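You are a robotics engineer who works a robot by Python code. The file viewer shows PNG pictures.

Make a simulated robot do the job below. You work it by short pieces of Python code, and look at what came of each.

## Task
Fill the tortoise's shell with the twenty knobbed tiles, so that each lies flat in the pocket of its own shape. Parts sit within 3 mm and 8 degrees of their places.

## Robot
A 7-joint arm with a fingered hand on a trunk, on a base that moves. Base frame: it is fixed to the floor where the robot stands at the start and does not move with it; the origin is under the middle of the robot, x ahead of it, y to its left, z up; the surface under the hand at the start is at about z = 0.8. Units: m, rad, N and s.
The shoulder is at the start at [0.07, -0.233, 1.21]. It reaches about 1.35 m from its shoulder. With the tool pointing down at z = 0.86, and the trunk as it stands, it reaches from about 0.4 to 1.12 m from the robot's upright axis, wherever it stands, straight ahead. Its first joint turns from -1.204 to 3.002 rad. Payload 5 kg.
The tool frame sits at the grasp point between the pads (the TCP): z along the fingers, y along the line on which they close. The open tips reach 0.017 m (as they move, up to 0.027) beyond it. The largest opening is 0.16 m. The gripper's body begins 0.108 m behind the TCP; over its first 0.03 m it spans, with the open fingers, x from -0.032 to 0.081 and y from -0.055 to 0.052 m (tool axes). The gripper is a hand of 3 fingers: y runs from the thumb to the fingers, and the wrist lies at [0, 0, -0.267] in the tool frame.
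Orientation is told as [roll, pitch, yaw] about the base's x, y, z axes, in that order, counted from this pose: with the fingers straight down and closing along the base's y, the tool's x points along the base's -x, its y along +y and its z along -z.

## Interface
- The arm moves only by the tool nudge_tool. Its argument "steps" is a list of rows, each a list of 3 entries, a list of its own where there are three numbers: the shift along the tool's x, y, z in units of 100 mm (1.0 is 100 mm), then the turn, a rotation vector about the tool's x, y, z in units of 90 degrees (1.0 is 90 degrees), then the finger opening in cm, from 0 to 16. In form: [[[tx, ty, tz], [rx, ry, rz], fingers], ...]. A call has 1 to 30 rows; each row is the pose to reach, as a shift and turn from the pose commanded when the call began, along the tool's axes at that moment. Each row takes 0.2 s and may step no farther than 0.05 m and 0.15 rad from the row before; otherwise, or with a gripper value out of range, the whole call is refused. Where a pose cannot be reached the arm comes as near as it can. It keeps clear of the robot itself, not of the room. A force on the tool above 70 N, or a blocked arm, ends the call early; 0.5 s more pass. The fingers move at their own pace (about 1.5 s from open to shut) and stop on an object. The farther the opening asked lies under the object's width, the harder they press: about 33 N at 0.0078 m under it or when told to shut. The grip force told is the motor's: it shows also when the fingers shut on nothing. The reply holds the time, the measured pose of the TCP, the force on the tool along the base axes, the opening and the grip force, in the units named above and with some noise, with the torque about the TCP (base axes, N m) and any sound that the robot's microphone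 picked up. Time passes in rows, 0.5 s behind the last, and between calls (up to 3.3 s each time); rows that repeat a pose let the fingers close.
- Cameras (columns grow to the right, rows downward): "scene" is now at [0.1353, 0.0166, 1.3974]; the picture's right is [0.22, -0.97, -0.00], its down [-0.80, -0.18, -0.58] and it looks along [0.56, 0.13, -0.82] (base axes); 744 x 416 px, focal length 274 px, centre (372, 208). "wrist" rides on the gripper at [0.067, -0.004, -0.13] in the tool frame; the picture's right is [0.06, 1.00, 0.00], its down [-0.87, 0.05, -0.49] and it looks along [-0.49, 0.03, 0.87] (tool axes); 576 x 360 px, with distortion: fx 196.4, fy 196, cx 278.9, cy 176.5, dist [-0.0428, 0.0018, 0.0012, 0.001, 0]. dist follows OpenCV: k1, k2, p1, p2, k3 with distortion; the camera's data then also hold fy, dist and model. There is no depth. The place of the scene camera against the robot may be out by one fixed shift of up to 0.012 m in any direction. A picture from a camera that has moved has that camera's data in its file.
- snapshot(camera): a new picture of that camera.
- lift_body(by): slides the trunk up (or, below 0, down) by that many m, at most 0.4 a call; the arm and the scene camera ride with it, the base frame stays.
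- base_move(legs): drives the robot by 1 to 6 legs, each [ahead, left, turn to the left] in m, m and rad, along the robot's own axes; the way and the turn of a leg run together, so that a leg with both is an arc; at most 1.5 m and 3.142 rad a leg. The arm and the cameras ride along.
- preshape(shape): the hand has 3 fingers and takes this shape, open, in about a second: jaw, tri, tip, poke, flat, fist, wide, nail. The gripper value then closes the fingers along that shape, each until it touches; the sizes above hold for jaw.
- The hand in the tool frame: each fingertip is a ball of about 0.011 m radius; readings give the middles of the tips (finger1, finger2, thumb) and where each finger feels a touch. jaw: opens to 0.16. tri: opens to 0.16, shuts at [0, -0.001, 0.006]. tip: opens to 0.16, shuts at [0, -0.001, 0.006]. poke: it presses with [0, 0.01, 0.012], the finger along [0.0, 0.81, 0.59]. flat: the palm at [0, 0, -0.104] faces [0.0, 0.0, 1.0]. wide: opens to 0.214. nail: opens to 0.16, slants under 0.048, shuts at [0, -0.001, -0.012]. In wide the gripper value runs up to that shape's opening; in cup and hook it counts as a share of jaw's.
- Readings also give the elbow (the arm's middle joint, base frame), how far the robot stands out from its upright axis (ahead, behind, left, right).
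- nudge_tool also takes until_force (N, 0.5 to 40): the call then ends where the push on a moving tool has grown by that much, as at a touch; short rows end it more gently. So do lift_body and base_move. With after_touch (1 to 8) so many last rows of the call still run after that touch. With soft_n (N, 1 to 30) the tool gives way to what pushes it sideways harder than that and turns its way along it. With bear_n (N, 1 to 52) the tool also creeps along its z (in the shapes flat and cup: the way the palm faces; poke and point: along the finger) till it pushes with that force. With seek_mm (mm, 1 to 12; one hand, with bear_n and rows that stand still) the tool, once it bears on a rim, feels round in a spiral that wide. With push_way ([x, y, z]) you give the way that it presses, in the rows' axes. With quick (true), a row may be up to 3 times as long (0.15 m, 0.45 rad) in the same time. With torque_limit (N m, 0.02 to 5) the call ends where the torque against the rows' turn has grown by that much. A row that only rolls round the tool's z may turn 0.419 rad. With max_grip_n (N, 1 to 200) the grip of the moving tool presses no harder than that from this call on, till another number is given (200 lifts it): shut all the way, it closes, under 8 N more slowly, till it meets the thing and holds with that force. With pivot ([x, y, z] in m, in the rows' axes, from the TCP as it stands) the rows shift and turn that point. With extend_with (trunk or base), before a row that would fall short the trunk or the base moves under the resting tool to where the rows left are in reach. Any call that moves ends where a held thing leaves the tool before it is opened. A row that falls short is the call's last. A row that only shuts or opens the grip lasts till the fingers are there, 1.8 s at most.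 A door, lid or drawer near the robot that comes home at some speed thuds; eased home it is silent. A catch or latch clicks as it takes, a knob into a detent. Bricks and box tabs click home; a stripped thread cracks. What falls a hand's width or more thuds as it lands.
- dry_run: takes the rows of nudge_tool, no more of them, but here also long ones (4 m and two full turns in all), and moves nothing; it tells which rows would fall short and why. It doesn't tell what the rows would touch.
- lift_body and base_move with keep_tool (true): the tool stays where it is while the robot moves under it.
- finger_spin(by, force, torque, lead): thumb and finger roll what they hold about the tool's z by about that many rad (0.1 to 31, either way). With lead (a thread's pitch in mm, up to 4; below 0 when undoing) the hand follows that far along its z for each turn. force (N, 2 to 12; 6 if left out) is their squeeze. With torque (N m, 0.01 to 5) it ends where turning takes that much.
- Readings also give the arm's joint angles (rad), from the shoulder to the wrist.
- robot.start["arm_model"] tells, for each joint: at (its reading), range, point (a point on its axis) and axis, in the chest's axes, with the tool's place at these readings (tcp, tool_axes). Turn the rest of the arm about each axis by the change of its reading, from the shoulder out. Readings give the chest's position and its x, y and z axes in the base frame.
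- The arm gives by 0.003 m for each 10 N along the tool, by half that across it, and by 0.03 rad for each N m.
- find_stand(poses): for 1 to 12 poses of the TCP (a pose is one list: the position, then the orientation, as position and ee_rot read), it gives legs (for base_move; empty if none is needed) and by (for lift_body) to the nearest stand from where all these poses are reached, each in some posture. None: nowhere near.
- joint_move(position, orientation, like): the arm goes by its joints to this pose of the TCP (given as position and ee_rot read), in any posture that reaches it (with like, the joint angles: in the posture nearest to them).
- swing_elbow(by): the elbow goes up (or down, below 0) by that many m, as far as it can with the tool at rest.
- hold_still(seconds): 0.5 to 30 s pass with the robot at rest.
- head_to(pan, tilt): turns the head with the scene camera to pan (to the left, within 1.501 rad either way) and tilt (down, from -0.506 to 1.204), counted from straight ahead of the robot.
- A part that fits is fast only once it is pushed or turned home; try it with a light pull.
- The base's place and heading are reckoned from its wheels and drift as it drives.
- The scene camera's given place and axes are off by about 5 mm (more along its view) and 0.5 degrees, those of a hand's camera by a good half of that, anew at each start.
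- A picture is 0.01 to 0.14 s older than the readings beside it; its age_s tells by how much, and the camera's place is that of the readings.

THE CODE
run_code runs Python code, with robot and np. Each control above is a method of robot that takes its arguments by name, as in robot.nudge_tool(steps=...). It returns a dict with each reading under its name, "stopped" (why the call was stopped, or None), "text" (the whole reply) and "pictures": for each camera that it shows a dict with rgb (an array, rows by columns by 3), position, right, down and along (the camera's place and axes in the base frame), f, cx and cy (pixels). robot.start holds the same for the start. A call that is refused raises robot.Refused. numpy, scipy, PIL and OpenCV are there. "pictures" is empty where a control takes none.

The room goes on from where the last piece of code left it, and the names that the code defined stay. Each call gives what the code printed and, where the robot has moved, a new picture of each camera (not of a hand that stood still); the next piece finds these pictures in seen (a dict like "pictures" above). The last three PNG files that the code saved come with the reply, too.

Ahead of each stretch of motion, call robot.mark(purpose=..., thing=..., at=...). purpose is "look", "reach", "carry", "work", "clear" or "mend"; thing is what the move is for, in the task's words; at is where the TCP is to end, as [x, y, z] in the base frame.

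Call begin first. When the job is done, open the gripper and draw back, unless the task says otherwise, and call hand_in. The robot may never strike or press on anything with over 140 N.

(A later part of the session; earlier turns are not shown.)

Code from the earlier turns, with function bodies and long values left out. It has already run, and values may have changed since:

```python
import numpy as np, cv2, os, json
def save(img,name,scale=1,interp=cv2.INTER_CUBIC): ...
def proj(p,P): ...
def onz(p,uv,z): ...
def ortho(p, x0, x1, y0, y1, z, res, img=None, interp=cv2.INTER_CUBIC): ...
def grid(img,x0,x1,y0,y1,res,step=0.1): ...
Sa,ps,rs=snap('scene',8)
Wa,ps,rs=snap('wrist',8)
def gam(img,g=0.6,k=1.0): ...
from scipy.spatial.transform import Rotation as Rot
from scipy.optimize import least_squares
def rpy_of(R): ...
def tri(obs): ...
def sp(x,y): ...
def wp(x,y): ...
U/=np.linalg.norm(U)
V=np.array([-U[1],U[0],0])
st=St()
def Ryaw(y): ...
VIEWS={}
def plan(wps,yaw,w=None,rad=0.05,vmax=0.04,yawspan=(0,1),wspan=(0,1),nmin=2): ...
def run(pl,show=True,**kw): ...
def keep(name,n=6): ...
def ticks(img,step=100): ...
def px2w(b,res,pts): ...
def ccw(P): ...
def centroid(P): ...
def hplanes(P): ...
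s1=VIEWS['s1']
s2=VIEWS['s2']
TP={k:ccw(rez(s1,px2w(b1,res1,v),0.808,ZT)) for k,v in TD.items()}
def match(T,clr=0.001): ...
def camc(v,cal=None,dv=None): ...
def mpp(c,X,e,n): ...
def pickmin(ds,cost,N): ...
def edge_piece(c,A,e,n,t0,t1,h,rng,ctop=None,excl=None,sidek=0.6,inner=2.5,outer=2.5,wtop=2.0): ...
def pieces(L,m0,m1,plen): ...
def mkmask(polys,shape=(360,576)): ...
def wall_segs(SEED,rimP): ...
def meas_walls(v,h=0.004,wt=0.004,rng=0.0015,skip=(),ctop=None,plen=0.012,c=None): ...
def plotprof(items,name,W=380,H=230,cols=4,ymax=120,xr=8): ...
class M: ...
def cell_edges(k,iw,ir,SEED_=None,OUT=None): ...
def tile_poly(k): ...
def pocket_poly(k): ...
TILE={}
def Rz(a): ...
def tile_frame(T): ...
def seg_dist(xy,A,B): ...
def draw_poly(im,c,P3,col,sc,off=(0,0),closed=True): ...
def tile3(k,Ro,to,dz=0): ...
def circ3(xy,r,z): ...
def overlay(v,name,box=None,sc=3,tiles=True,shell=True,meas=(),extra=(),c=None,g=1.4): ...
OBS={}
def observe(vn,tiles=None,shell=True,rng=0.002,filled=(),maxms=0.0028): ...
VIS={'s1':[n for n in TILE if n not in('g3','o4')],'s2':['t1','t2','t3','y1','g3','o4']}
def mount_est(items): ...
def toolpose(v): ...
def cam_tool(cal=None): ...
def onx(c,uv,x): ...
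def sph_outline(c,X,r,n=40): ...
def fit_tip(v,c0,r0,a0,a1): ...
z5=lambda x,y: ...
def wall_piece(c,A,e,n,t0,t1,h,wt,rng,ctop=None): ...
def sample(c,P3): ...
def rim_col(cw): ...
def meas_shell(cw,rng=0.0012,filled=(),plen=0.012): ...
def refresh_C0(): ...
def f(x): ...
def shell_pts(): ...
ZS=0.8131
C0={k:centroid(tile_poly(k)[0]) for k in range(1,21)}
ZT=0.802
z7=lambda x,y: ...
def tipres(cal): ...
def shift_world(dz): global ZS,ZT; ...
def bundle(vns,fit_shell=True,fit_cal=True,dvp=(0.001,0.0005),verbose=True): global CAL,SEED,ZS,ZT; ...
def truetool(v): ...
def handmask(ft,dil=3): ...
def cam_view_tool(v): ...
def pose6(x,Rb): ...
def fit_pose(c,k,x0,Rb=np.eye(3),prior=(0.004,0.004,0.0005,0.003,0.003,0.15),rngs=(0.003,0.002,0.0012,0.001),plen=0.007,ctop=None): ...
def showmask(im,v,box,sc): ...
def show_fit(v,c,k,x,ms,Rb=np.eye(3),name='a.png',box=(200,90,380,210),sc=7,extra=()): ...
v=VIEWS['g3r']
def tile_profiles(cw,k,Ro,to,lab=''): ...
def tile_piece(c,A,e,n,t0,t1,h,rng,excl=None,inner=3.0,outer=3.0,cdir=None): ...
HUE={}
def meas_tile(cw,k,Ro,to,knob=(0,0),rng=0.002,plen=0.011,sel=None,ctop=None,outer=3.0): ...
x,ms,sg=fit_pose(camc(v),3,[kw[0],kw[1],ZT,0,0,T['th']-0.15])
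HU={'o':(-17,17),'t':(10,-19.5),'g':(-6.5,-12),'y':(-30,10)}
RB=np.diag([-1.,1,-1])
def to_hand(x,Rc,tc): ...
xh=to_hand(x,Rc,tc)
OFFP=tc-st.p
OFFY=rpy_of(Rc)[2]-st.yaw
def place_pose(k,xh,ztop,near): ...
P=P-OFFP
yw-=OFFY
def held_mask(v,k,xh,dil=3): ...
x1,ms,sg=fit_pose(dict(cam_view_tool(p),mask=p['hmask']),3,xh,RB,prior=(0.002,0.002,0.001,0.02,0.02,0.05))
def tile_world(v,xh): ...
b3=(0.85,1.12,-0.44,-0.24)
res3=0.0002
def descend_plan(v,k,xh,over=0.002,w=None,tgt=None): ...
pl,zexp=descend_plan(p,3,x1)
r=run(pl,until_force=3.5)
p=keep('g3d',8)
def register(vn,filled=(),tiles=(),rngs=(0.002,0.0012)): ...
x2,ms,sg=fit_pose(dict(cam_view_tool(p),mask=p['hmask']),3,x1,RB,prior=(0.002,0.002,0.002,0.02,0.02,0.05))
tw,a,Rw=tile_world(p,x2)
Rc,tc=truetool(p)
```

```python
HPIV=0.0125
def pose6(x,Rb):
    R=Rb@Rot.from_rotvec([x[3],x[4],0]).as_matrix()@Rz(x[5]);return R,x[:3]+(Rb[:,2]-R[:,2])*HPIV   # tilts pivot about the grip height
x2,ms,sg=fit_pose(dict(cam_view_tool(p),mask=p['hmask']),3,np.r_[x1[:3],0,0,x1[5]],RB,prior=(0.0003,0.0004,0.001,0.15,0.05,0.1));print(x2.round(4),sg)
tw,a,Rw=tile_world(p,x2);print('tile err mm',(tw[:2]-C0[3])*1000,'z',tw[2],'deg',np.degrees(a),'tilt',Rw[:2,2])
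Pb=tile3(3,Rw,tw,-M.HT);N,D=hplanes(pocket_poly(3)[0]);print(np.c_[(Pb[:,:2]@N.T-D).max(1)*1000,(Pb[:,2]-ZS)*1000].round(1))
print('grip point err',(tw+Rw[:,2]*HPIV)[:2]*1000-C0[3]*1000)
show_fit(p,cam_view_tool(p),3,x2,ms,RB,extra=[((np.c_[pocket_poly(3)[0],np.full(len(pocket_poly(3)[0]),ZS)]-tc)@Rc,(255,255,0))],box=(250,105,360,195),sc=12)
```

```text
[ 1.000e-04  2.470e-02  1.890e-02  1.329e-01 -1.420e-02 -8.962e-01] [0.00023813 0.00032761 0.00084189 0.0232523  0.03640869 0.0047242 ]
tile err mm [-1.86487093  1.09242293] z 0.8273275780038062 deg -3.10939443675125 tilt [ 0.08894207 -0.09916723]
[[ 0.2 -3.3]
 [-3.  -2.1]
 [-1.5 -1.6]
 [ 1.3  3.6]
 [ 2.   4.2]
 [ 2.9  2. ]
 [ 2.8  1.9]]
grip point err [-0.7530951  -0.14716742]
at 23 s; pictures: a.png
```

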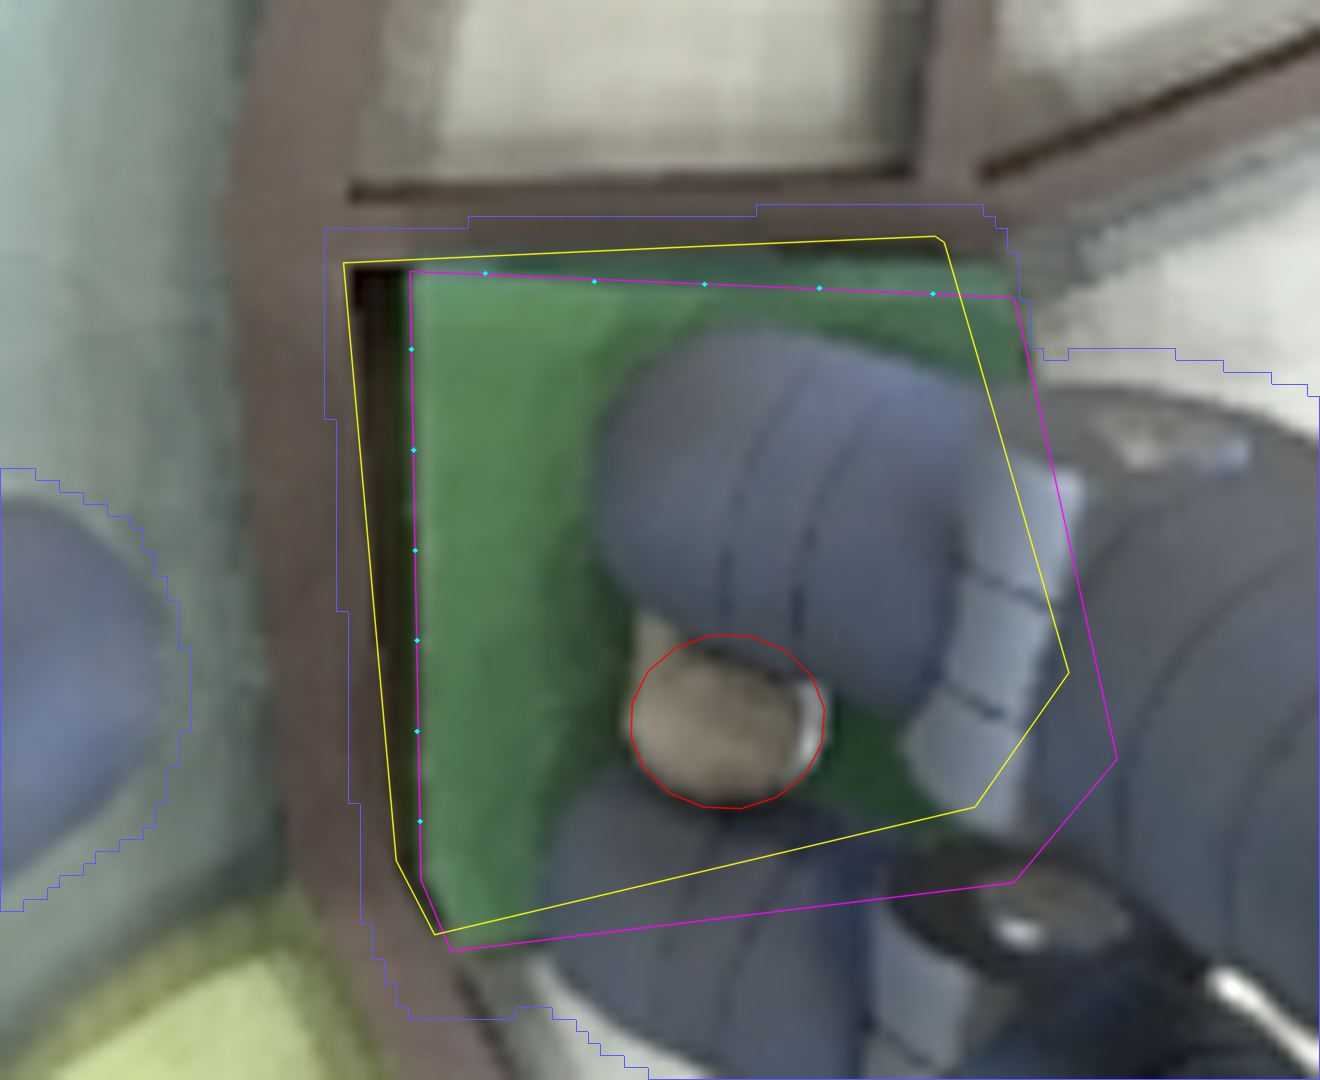

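```python
Rc,tc=truetool(p);tw,a,Rw=tile_world(p,x2);gp=tw+Rw[:,2]*HPIV;tl=Rw[:2,2];tln=tl/np.linalg.norm(tl)
st.R=Ryaw(st.yaw)
def hand_for(dz,ft,bias):
    g=np.r_[C0[3]+tl*ft*(HPIV+M.HT)+tln*bias,gp[2]-dz];return st.p+(g+Rz(-a)@(tc-gp))-tc
pl=[(st.p+(hand_for(0,1,0.0002)-st.p)*0.5,st.yaw-a*0.6,2.6)]
for dz,ft_,b_ in [(0.0003,1,0.0002),(0.001,1,0.0002),(0.0018,1,0.0002),(0.0026,0.8,0.0002),(0.0034,0.55,0.0002),(0.0042,0.3,0.0001),(0.005,0.1,0),(0.0058,0,0),(0.0066,0,0),(0.0072,0,0)]:
    pl.append((hand_for(dz,ft_,b_),st.yaw-a,2.6))
print([((q[0]-st.p)*1000).round(1).tolist() for q in pl])
robot.mark(purpose='mend',thing='green tile into its pocket',at=[round(float(a_),4) for a_ in pl[-1][0]])
r=run(pl,until_force=3.5);print(r['fingertips'],r.get('touch'))
def look_held(vn,k,x0,filled,prior=(0.0005,0.0008,0.002,0.15,0.05,0.1),show=True,box=(230,100,360,200),sc=10,name='a.png'):
    p=keep(vn,8);p['hmask']=handmask(st.last['fingertips'],2);p['mask']=p['hmask']|held_mask(p,k,x0)
    register(vn,filled=tuple(filled)+(k,))
    x,ms,sg=fit_pose(dict(cam_view_tool(p),mask=p['hmask']),k,x0,RB,prior=prior)
    tw,a,Rw=tile_world(p,x);Rc,tc=truetool(p);bot=tw-Rw[:,2]*M.HT
    print('hand',(x*[1000,1000,1000,57.3,57.3,57.3]).round(1),'+-',(sg*[1000,1000,1000,57.3,57.3,57.3]).round(1),'n',len(ms))
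    print('underside err mm',((bot[:2]-C0[k])*1000).round(2),'above floor',round((bot[2]-ZS+M.HP)*1000,1),'deg',round(np.degrees(a),2),'tilt deg',np.degrees(Rw[:2,2]).round(1),'tool-cmd',((tc-st.p)*1000).round(1))
    P=pocket_poly(k)[0]
    if show: show_fit(dict(p,mask=p['hmask']),cam_view_tool(p),k,x,ms,RB,extra=[((np.c_[P,np.full(len(P),ZS)]-tc)@Rc,(255,255,0))],box=box,sc=sc,name=name)
    return p,x
p,x3=look_held('g3e',3,np.r_[x2[:3],0,0,x2[5]],())
```

```text
[[1.8, -0.5, 0.0], [3.6, -1.0, -0.3], [3.6, -1.0, -1.0], [3.6, -1.0, -1.8], [3.2, -0.6, -2.6], [2.8, -0.1, -3.4], [2.2, 0.5, -4.2], [1.8, 1.0, -5.0], [1.6, 1.2, -5.8], [1.6, 1.2, -6.6], [1.6, 1.2, -7.2]]
stopped: stopped in row 11: the force on the tool changed by as much as was asked; the commanded pose now lies on the row's line, as far along as the tool got | clock: 26.2 | position: [0.8538, -0.2674, 0.8424] | ee_rot: [0.002, -0.002, 0.899] | wrist_force: [-0.3, 0.4, -0.8] | width: 0.0253 | grasp_force: 0.1 | joint angles: [1.925, 0.583, -2.192, 1.573, -1.148, 0.288, 0.063] | elbow: [0.5326, -0.5165, 1.3634]
[[0.0147, 0.0234, 0.0057], [-0.0146, 0.0236, 0.0063], [-0.0002, -0.0251, 0.0055]] [[0.0063, 0.0239, 0.0067], [-0.0069, 0.024, 0.0055], None]
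reg g3e 84 mad 0.16 dv [-1.   -0.11 -1.29 -0.69 -1.13  0.12]
hand [ -0.1  24.5  18.4  -1.    0.5 -51. ] +- [0.3 0.3 1.4 1.5 1.3 0.3] n 12
underside err mm [ 0.37 -0.45] above floor 1.3 deg 0.42 tilt deg [-0.3  0.9] tool-cmd [ 0.3 -1.  -0.7]
at 26 s; pictures: scene, wrist, a.png
```

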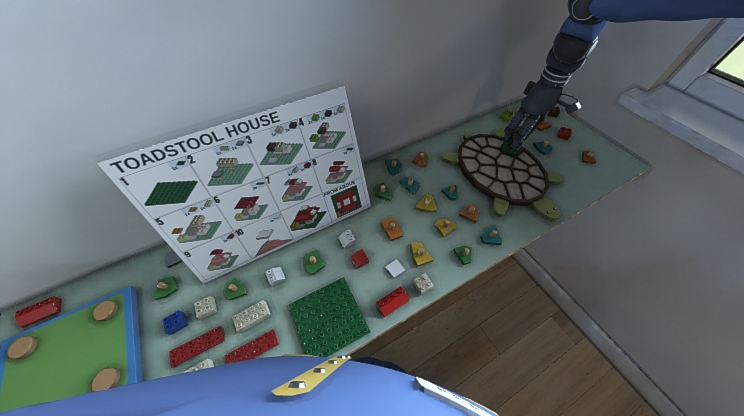

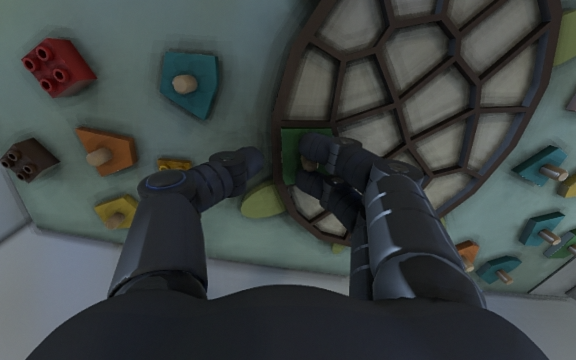

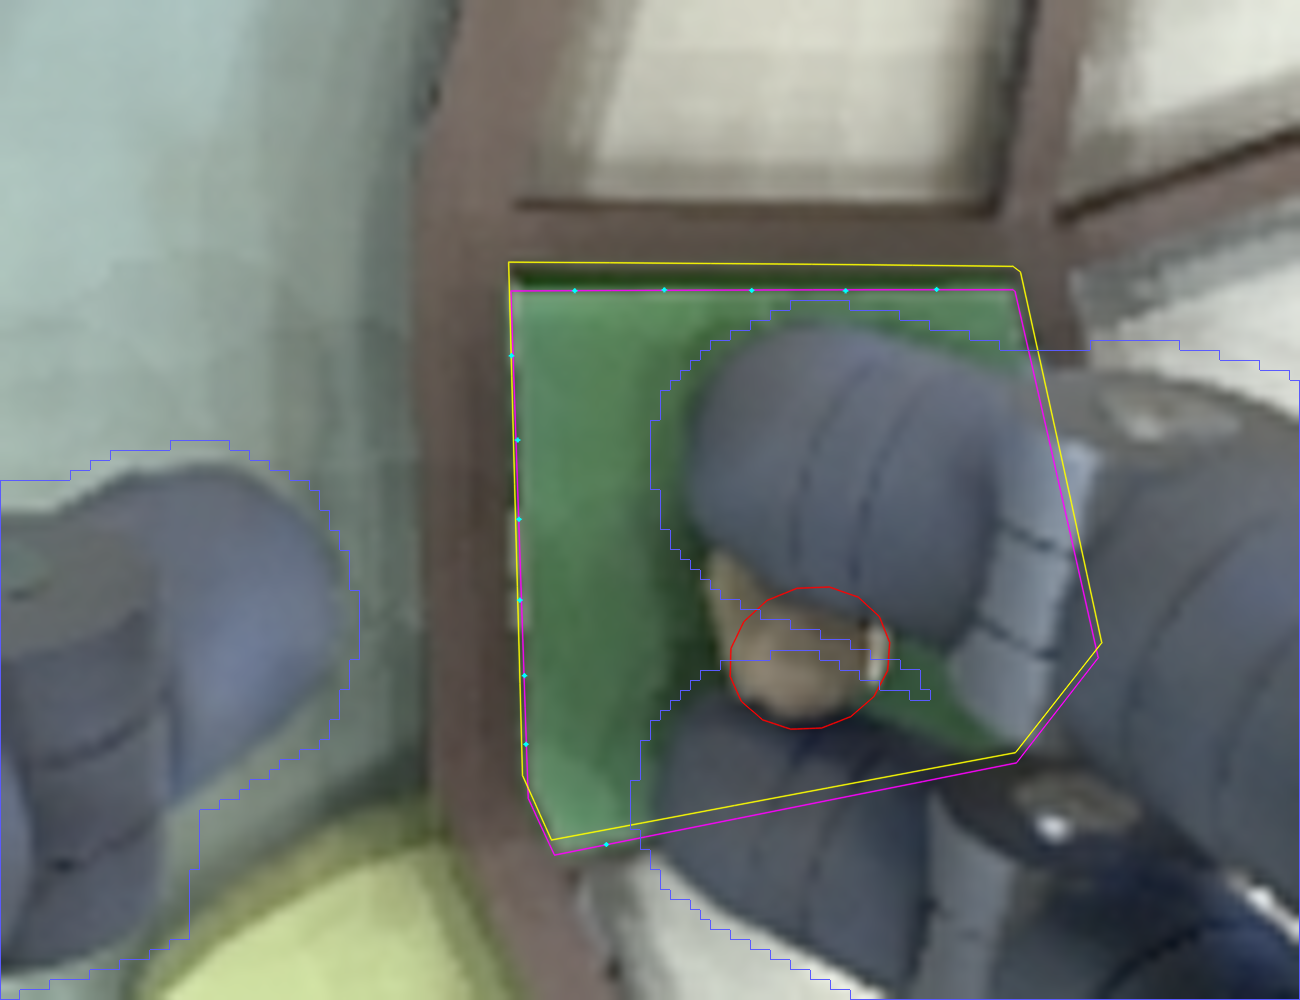

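```python
yd=st.R[:,1].copy();yd[2]=0
z0=np.array([0,0,-0.0022])
pl=[(st.p+z0*0.6,st.yaw,2.6)]+[(st.p+z0+yd*s_,st.yaw,2.6) for s_ in [0.0005,0.0015,0.0025,0.0035,0.0045,0.0055,0.0067,0.008,0.0095,0.011]]
robot.mark(purpose='clear',thing='green tile',at=[round(float(a_),4) for a_ in pl[-1][0]])
r=run(pl,until_force=7);print(r['fingertips'],r.get('touch'))
xg=x3.copy()
p=keep('g3f',8);p['hmask']=handmask(r['fingertips'],2);p['mask']=p['hmask']|held_mask(p,3,x3,12)
register('g3f',filled=(3,))
x,ms,sg=fit_pose(dict(camc(p),mask=p['hmask']),3,np.r_[C0[3],ZS-M.HP+M.HT,0,0,0],prior=(0.002,0.002,0.002,0.05,0.05,0.05));print((x-np.r_[C0[3],ZS-M.HP+M.HT,0,0,0])*[1000,1000,1000,57.3,57.3,57.3],sg)
P=pocket_poly(3)[0]
show_fit(dict(p,mask=p['hmask']),camc(p),3,x,ms,extra=[(np.c_[P,np.full(len(P),ZS)],(255,255,0))],box=(230,100,360,200),sc=10)
```

```text
stopped: stopped in row 11: the force on the tool changed by as much as was asked; the commanded pose now lies on the row's line, as far along as the tool got | clock: 29.2 | position: [0.8462, -0.2622, 0.8416] | ee_rot: [-0.002, 0.003, 0.901] | wrist_force: [-0.9, 0.9, 4.3] | width: 0.0259 | grasp_force: 0.0 | joint angles: [1.923, 0.583, -2.183, 1.592, -1.155, 0.278, 0.079] | elbow: [0.5327, -0.516, 1.3608]
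[[0.0155, 0.0251, 0.0073], [-0.0151, 0.0266, 0.0068], [-0.0002, -0.0251, 0.0055]] [[0.014, 0.024, 0.019], [-0.0154, 0.0241, 0.0188], None]
reg g3f 79 mad 0.15 dv [ 0.78  1.5  -0.27 -0.83  0.15 -0.3 ]
[ 0.07279176  0.31512917  0.36880624  0.82280417  0.2744736  -0.11468949] [0.00038401 0.00028767 0.00165872 0.03047231 0.02177067 0.00482547]
at 29 s; pictures: scene, wrist, a.png
```

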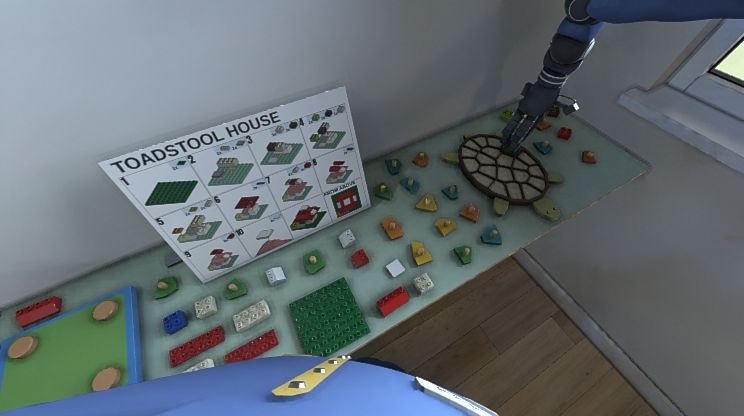

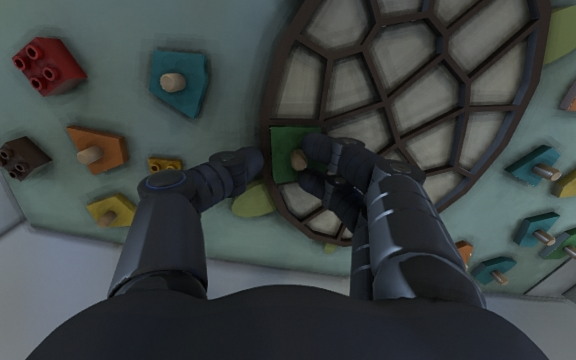

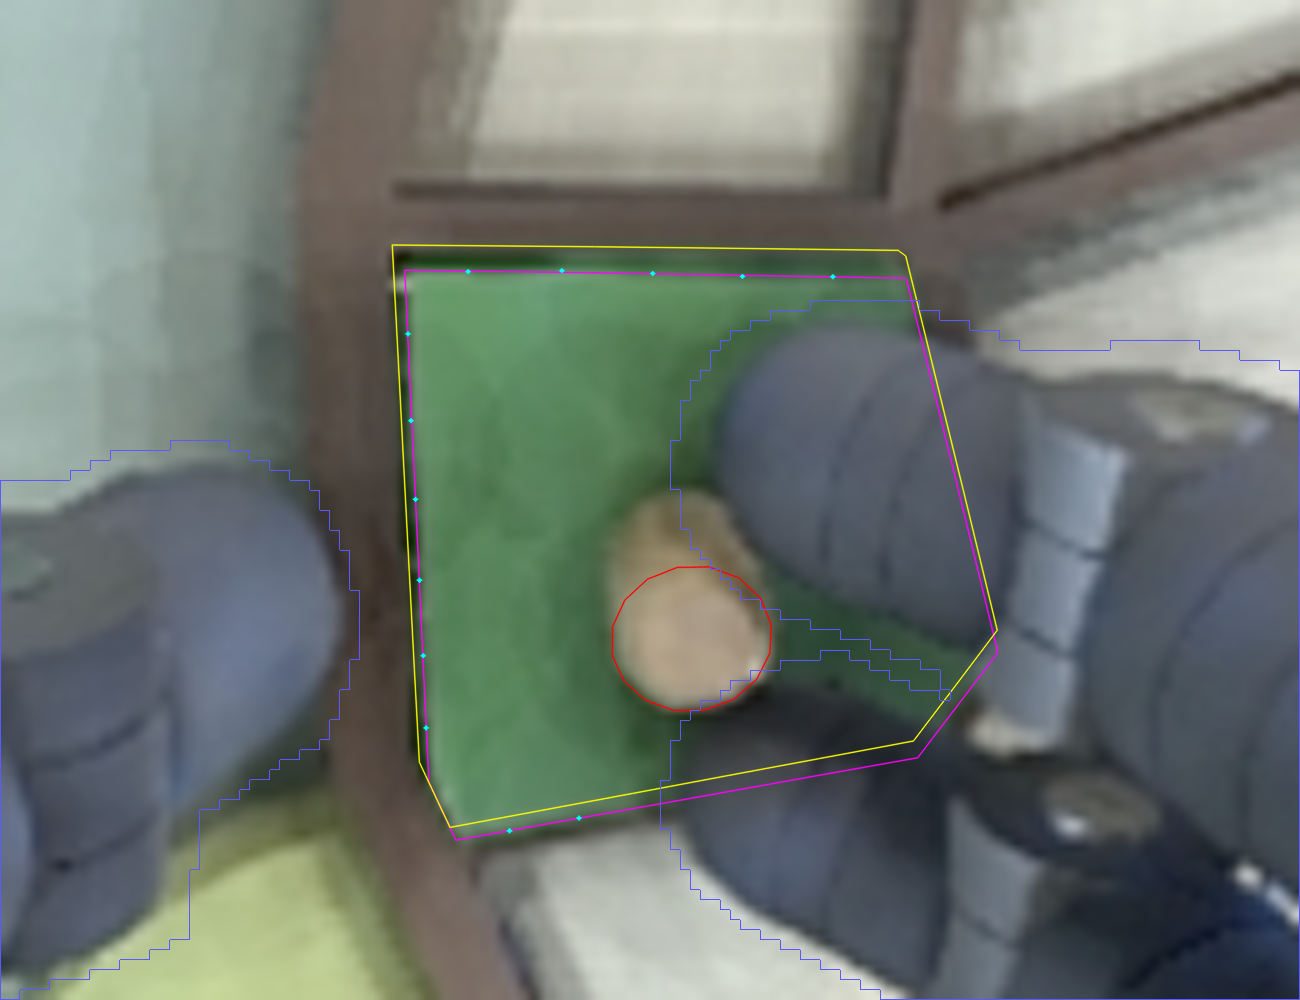

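```python
TILE['g3'].update(xy=x[:2].copy(),th=x[5],z=ZS-M.HP+M.HT,held=False,done=True)
PK={k:tile_poly(k)[0] for k in range(1,21)}
TP['t5']=ccw(px2w(b3,res3,[(437,1143),(630,1080),(706,1210),(585,1350),(520,1300)]))
TP['o5']=ccw(px2w(b3,res3,[(553,500),(768,628),(578,785),(497,700)]))
for nm in('t5','o5'): print(nm,centroid(TP[nm]),[tuple(map(float,m)) for m in match(TP[nm],0)[:3]])
b4=(0.16,0.44,0.14,0.58);res4=0.0003
save(ticks(gam(np.clip(ortho(Sa,*b4,ZT,res4,img=Sa['f32']),0,255),0.8,1.2)),'a.png')
ims=[]
b5=(1.0,1.11,-0.36,-0.25)
for vv in (VIEWS['g3d'],s2,Sa): ims.append(ticks(gam(np.clip(ortho(camc(vv),*b5,ZT,0.0002,img=vv['f32']),0,255),0.75,1.4)))
save(np.hstack(ims),'b.png')
for k in (2,5,6,15,18,19): print(k,((PK[k]-C0[k])*1000).round().astype(int).tolist())
```

```text
t5 [ 0.87927133 -0.35537812] [(0.34, 2.0, -131.0, 0.27), (1.99, 19.0, 143.0, -0.03), (2.05, 6.0, 131.0, -1.22)]
o5 [ 0.99119371 -0.36180874] [(0.56, 19.0, -62.0, 0.47), (1.35, 12.0, 121.0, -1.06), (1.76, 17.0, 26.0, -0.36)]
2 [[13, -28], [21, 5], [19, 23], [-19, 19], [-24, -12]]
5 [[-21, -19], [-7, -19], [27, -7], [15, 14], [-4, 21], [-16, 15]]
6 [[-27, -10], [-8, -19], [17, -20], [21, 14], [-5, 26]]
15 [[-25, -13], [19, -25], [28, 6], [-3, 24], [-22, 21]]
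18 [[-23, 20], [-28, 4], [-18, -23], [25, -16], [28, 17]]
19 [[-8, 28], [-27, -18], [24, -20], [16, 20]]
at 29 s; pictures: a.png, b.png
```

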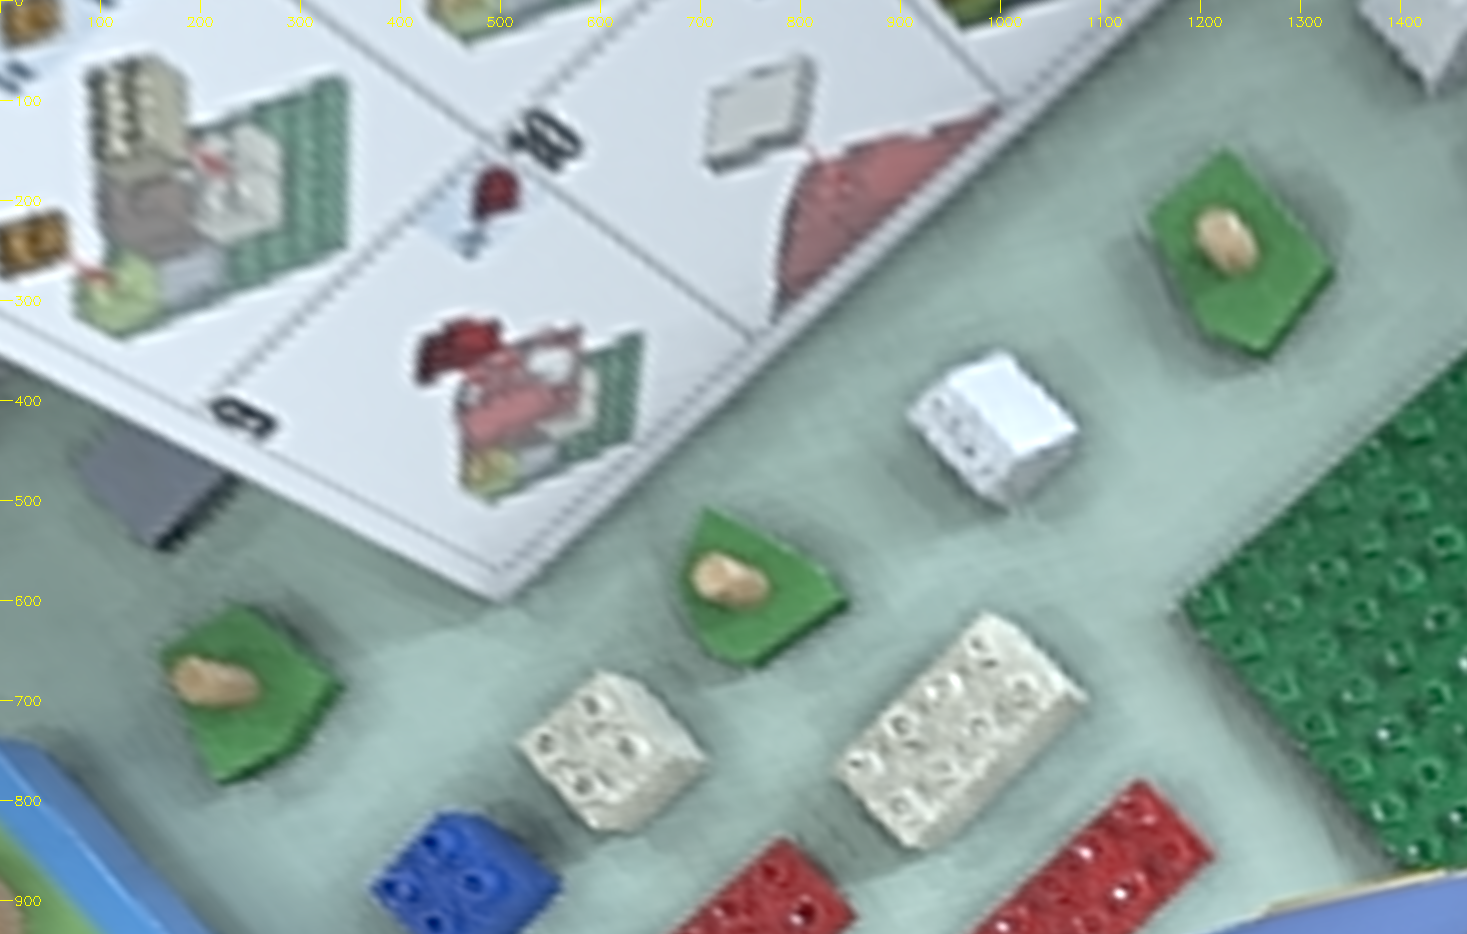

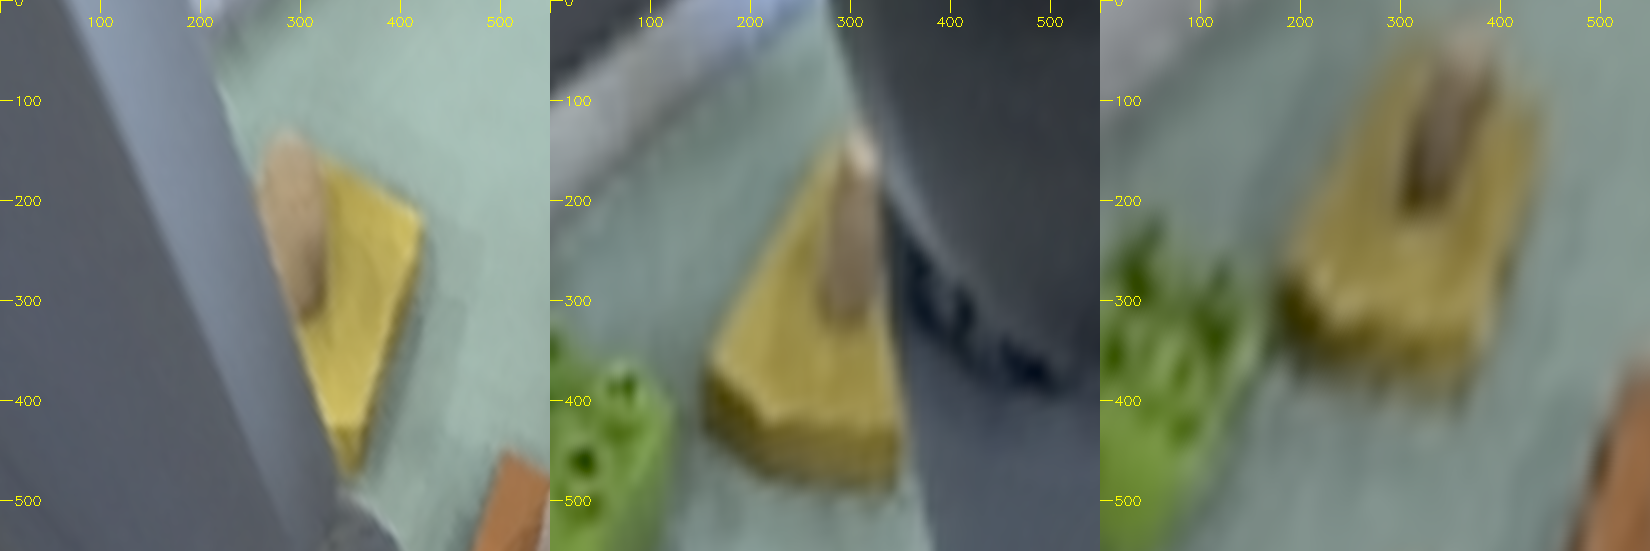

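```python
TP['y4']=ccw(px2w(b5,0.0002,[(290,135),(424,213),(358,428),(225,422),(160,365)]))
TP['g4']=ccw(px2w(b4,res4,[(1222,150),(1330,262),(1262,348),(1205,325),(1148,220)]))
TP['g5']=ccw(px2w(b4,res4,[(705,507),(790,548),(845,597),(752,660),(705,655),(680,580)]))
TP['g6']=ccw(px2w(b4,res4,[(235,602),(332,680),(285,745),(215,780),(163,655)]))
for nm in('y4','g4','g5','g6'): print(nm,centroid(TP[nm]),[tuple(map(float,m)) for m in match(TP[nm],0)[:4]])
ct=cam_tool();z7=lambda x,y:(180+(x+.5)/7-.5,80+(y+.5)/7-.5)
for n,uv,x_ in [('f1 dist',z7(1160,430),0.0149+0.0105),('th dist',z7(340,545),0.012),('f2 dist',z7(1085,705),-0.0149+0.0105),('th mid',(162.5,180.5),0.014),('f1 mid',(398,165.3),0.028)]:
    print(n,(onx(ct,uv,x_)*1000).round(1))
print(VIEWS['g3t']['read']['fingertips'])
# scene camera offset against the wrist-based map
b=(0.38,0.82,-0.26,0.16)
im=gam(ortho(Sa,*b,ZT,0.0004),0.8,1.2)
for nm,T_ in TILE.items():
    P=tile3(T_['k'],*tile_frame(T_));cv2.polylines(im,[np.round(np.c_[b[3]-P[:,1],b[1]-P[:,0]]/0.0004).astype(np.int32)],True,(255,0,255),1)
save(im,'a.png')
```

```text
y4 [ 1.05031    -0.30983743] [(0.91, 18.0, 26.0, 0.28), (1.78, 15.0, 3.0, -0.4), (1.99, 8.0, -145.0, -0.32), (2.68, 10.0, 78.0, -1.39)]
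g4 [0.36428527 0.20912111] [(0.59, 15.0, -59.0, 0.4), (1.75, 18.0, -36.0, 1.09), (2.21, 11.0, 153.0, -0.29), (2.51, 14.0, 33.0, -0.68)]
g5 [0.26323662 0.35546494] [(0.59, 5.0, -42.0, -0.28), (1.99, 1.0, 172.0, -0.81), (2.06, 17.0, 138.0, 1.33), (2.3, 12.0, 8.0, 0.64)]
g6 [0.23343713 0.50729919] [(0.71, 6.0, 35.0, -0.33), (1.43, 12.0, -131.0, -0.66), (1.64, 17.0, 136.0, 0.03), (1.7, 19.0, 46.0, 0.86)]
f1 dist [ 25.4  42.8 -10.1]
th dist [ 12.  -34.2 -17. ]
f2 dist [ -4.4  41.  -11.5]
th mid [ 14.  -58.9 -52.6]
f1 mid [ 28.   56.5 -50.2]
[[0.0148, 0.0235, 0.0058], [-0.0149, 0.0223, 0.0058], [0.0, -0.024, 0.0055]]
at 29 s; pictures: a.png
```

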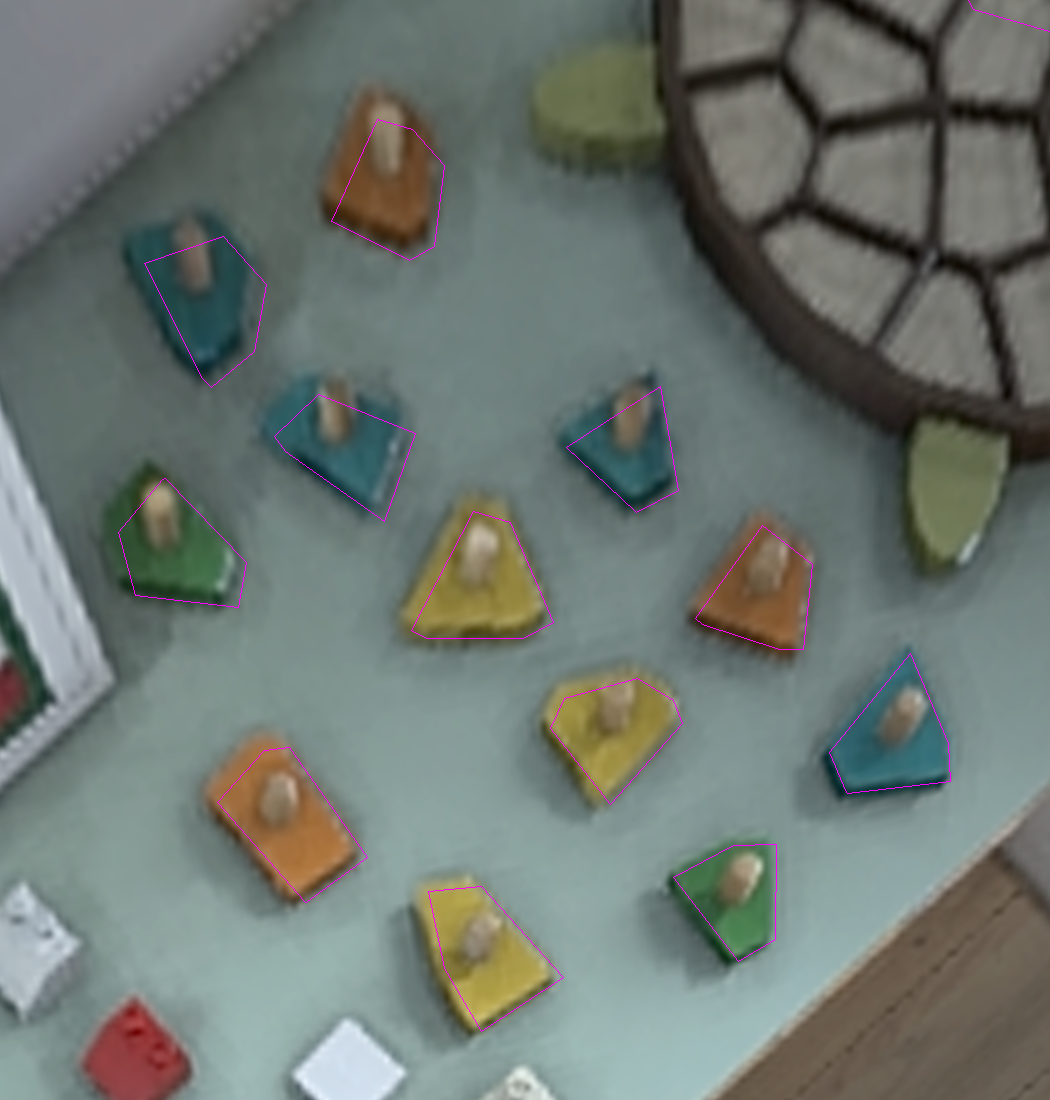

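```python
for nm in('t5','o5','y4','g4','g5','g6'):
    c_,k,s,_=match(TP[nm],0)[0];TILE[nm]=dict(k=k,xy=centroid(TP[nm]),th=-np.radians(s),knob=np.zeros(2))
for nm,T_ in TILE.items(): h=np.array(HU[nm[0]],float);HUE[T_['k']]=h/np.linalg.norm(h)
print(sorted(T_['k'] for T_ in TILE.values()))
VIS['g3p']=['t2','t1','t5','o5','y4'];VIS['g3d']=['t5','o5','y4'];VIS['s2']+=['y4']
FILLED={'g3d':(3,)}
for rng in (0.002,0.0013):
    for vn in VIS: observe(vn,VIS[vn],rng=rng,maxms=0.0026,filled=FILLED.get(vn,()))
    r=bundle(list(VIS),verbose=rng<0.0015)
# head camera: tile corners picked in its rectified picture
cor={'t4':[(908,648),(826,755),(947,778)],'g2':[(670,880),(770,838),(730,955)],'y3':[(413,882),(552,968),(472,1022)],'o3':[(205,795),(355,845),(292,890)],'y2':[(542,718),(597,795)],'o2':[(692,608),(762,512),(797,640)],'g1':[(150,462),(235,555)],'t1':[(123,243),(205,210)],'o1':[(325,192),(372,88)],'t3':[(560,432),(655,370)]}
obs=[]
for nm,pts in cor.items():
    T_=TILE[nm];P=tile3(T_['k'],*tile_frame(T_))
    for w_ in px2w((0.38,0.82,-0.26,0.16),0.0004,pts):
        X=np.r_[w_,ZT];obs.append((proj(Sa,X),P[np.argmin(np.linalg.norm(P[:,:2]-w_+[0.004,0.004],axis=1))]))
for nm,pts in {'g3':[(1047,748),(1060,880)],'t5':[(703,545),(840,565)],'o5':[(872,272),(772,205)]}.items():
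    T_=TILE[nm];P=tile3(T_['k'],Rz(T_.get('th0',T_['th'])),np.r_[T_.get('xy0',T_['xy']),ZT])
    for w_ in px2w((0.62,1.12,-0.55,-0.05),0.0004,pts):
        X=np.r_[w_,ZT];obs.append((proj(Sa,X),P[np.argmin(np.linalg.norm(P[:,:2]-w_+[0.015,0.0],axis=1))]))
def f(x): c=camc(Sa,x,np.zeros(6));return np.r_[np.concatenate([proj(c,X)-uv for uv,X in obs])/0.5,x/np.array([.01]*3+[.01]*3)]
r=least_squares(f,np.zeros(6),x_scale=0.01,loss='soft_l1');SCAL=r.x;print(SCAL*1000,np.abs(r.fun[:-6]*0.5).max(),(r.fun[:-6]*0.5).std())
SC=camc(Sa,SCAL,np.zeros(6))
uvf=lambda X:(round(float(X[:2]@U[:2]),4),round(float(X[:2]@V[:2]),4))
for n,uv in dict(front1=sp(470,1048),front2=sp(1455,425),back1=sp(20,412),back2=sp(890,65),back0=(0,307),posterBR=sp(57,632),posterBL=(206,282)).items():
    print(n,uvf(onz(SC,np.array(uv,float),0.80)))
w3=lambda x,y:np.array([(x+.5)/3-.5,(y+.5)/3-.5])
for vn,pts in {'g3p':[(150,668),(370,708),(640,752),(1040,805),(110,620),(10,380)],'s1':[(760,858),(1110,625),(1165,335),(1560,5)]}.items():
    print(vn,[uvf(onz(camc(VIEWS[vn]),w3(*q),0.80)) for q in pts])
X,e=tri([(SC,np.array([346,85.5])),(camc(Wa),wp(1315,992))]);print('poster TR',uvf(X),X[2],e)
X,e=tri([(SC,sp(57,632)),(camc(Wa),wp(1207,467)),(camc(s1),w3(1163,333))]);print('poster BR',uvf(X),X[2],e)
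for nm in('g4','g5','g6'):
    P=onz(SC,proj(Sa,np.c_[TP[nm],np.full(len(TP[nm]),ZT)]),ZT)[:,:2];c_,k,s,_=match(ccw(P),0)[0];TILE[nm].update(xy=centroid(P),th=-np.radians(s));print(nm,k,c_,s)
for nm,T_ in TILE.items(): print(nm,T_['k'],T_['xy'].round(4),round(-np.degrees(T_['th'])),uvf(T_['xy']),C0[T_['k']].round(3))
b=(0.1,1.15,-0.6,0.62)
save(grid(gam(ortho(SC,*b,0.82,0.0008),0.8,1.2),*b,0.0008),'a.png')
```

```text
[1, 2, 3, 4, 5, 6, 7, 8, 9, 10, 11, 12, 13, 14, 15, 16, 17, 18, 19, 20]
RW IW IR ZS ZT [  8.27   2.74   9.2  819.39 808.05] +- [0.04 0.03 0.08 0.66 0.67]
CAL [ 1.6   4.94 -3.44 -0.05  2.65 -4.51] +- [0.58 0.75 1.19 0.28 0.3  0.62]
s1 n 159 mad mm shell/tile [0.27, 0.19] dv [ 0.17  0.13  0.09  0.15  0.01 -0.27]
s2 n 210 mad mm shell/tile [0.16, 0.08] dv [ 1.36 -1.05  1.22 -0.61  0.62 -0.22]
g3h n 95 mad mm shell/tile [0.15, 0.05] dv [-0.77  0.18 -0.5   0.18 -0.83  0.93]
g3t n 76 mad mm shell/tile [0.13, 0.06] dv [ 0.63  1.19 -1.27  0.63  0.43 -0.32]
g3p n 124 mad mm shell/tile [0.13, 0.13] dv [-1.14 -0.14  0.73  0.67  0.52  0.19]
g3d n 116 mad mm shell/tile [0.16, 0.11] dv [-0.39 -0.46 -0.05 -0.69 -1.04 -0.47]
[11.49328892  2.400189    3.15572914  5.86668353 -2.79631969  6.53722553] 1.680545055319243 0.5663791261875096
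front1 (0.3342, 0.197)
front2 (1.0753, 0.2103)
back1 (0.3405, 0.6296)
back2 (1.0685, 0.6289)
back0 (-0.5291, 0.6305)
posterBR (0.283, 0.4788)
posterBL (-0.1373, 0.4758)
g3p [(1.06, 0.6341), (0.956, 0.6338), (0.8294, 0.6331), (0.6287, 0.6291), (1.0685, 0.6072), (1.0637, 0.4962)]
s1 [(0.7812, 0.6442), (0.4058, 0.63), (0.2808, 0.4812), (0.0725, 0.4761)]
poster TR (0.2831, 0.5783) 1.0877337084801764 [array([-0.1,  0.1]), array([-0.2,  0.2])]
poster BR (0.2825, 0.4759) 0.8057177842788183 [array([ 0.4, -0.4]), array([ 0.5, -0.2]), array([-0.2, -0.4])]
g4 15 0.82 -59
g5 5 0.52 -42
g6 6 0.63 35
o1 14 [0.7429 0.0027] 87 (0.4959, 0.5532) [ 0.81  -0.197]
t1 11 [0.698  0.0755] -8 (0.4118, 0.5687) [ 0.744 -0.141]
t2 4 [0.6393 0.0205] 164 (0.4132, 0.4883) [ 0.804 -0.295]
t3 16 [ 0.6385 -0.0928] 42 (0.4968, 0.4118) [ 0.773 -0.274]
g1 20 [0.5985 0.0884] 19 (0.3355, 0.5035) [ 0.774 -0.179]
y1 7 [ 0.5845 -0.0336] 36 (0.4167, 0.4113) [ 0.679 -0.294]
o2 12 [ 0.582 -0.145] -73 (0.4976, 0.3348) [ 0.791 -0.13 ]
y2 17 [ 0.5272 -0.0862] -129 (0.4173, 0.3335) [ 0.732 -0.274]
t4 9 [ 0.5243 -0.1976] -127 (0.4981, 0.2567) [ 0.67  -0.214]
o3 8 [0.4905 0.0433] -27 (0.2966, 0.3931) [ 0.673 -0.254]
y3 10 [ 0.4381 -0.0348] 26 (0.3194, 0.3018) [ 0.694 -0.171]
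g2 1 [ 0.4616 -0.1347] 8 (0.4093, 0.2523) [ 0.85  -0.166]
g3 3 [ 0.8345 -0.2522] 0 (0.7465, 0.4504) [ 0.834 -0.252]
o4 13 [ 0.8647 -0.4796] -122 (0.9355, 0.3204) [ 0.825 -0.142]
t5 2 [ 0.8793 -0.3551] -132 (0.8529, 0.4146) [ 0.854 -0.208]
o5 19 [ 0.9909 -0.3618] -62 (0.9326, 0.493) [ 0.731 -0.188]
y4 18 [ 1.0513 -0.309 ] 26 (0.9339, 0.5732) [ 0.727 -0.231]
g4 15 [0.3616 0.202 ] -59 (0.0924, 0.4038) [ 0.783 -0.235]
g5 5 [0.2613 0.3467] -42 (-0.0823, 0.4263) [ 0.758 -0.317]
g6 6 [0.2312 0.4969] 35 (-0.2139, 0.5046) [ 0.716 -0.316]
at 29 s; pictures: a.png
```

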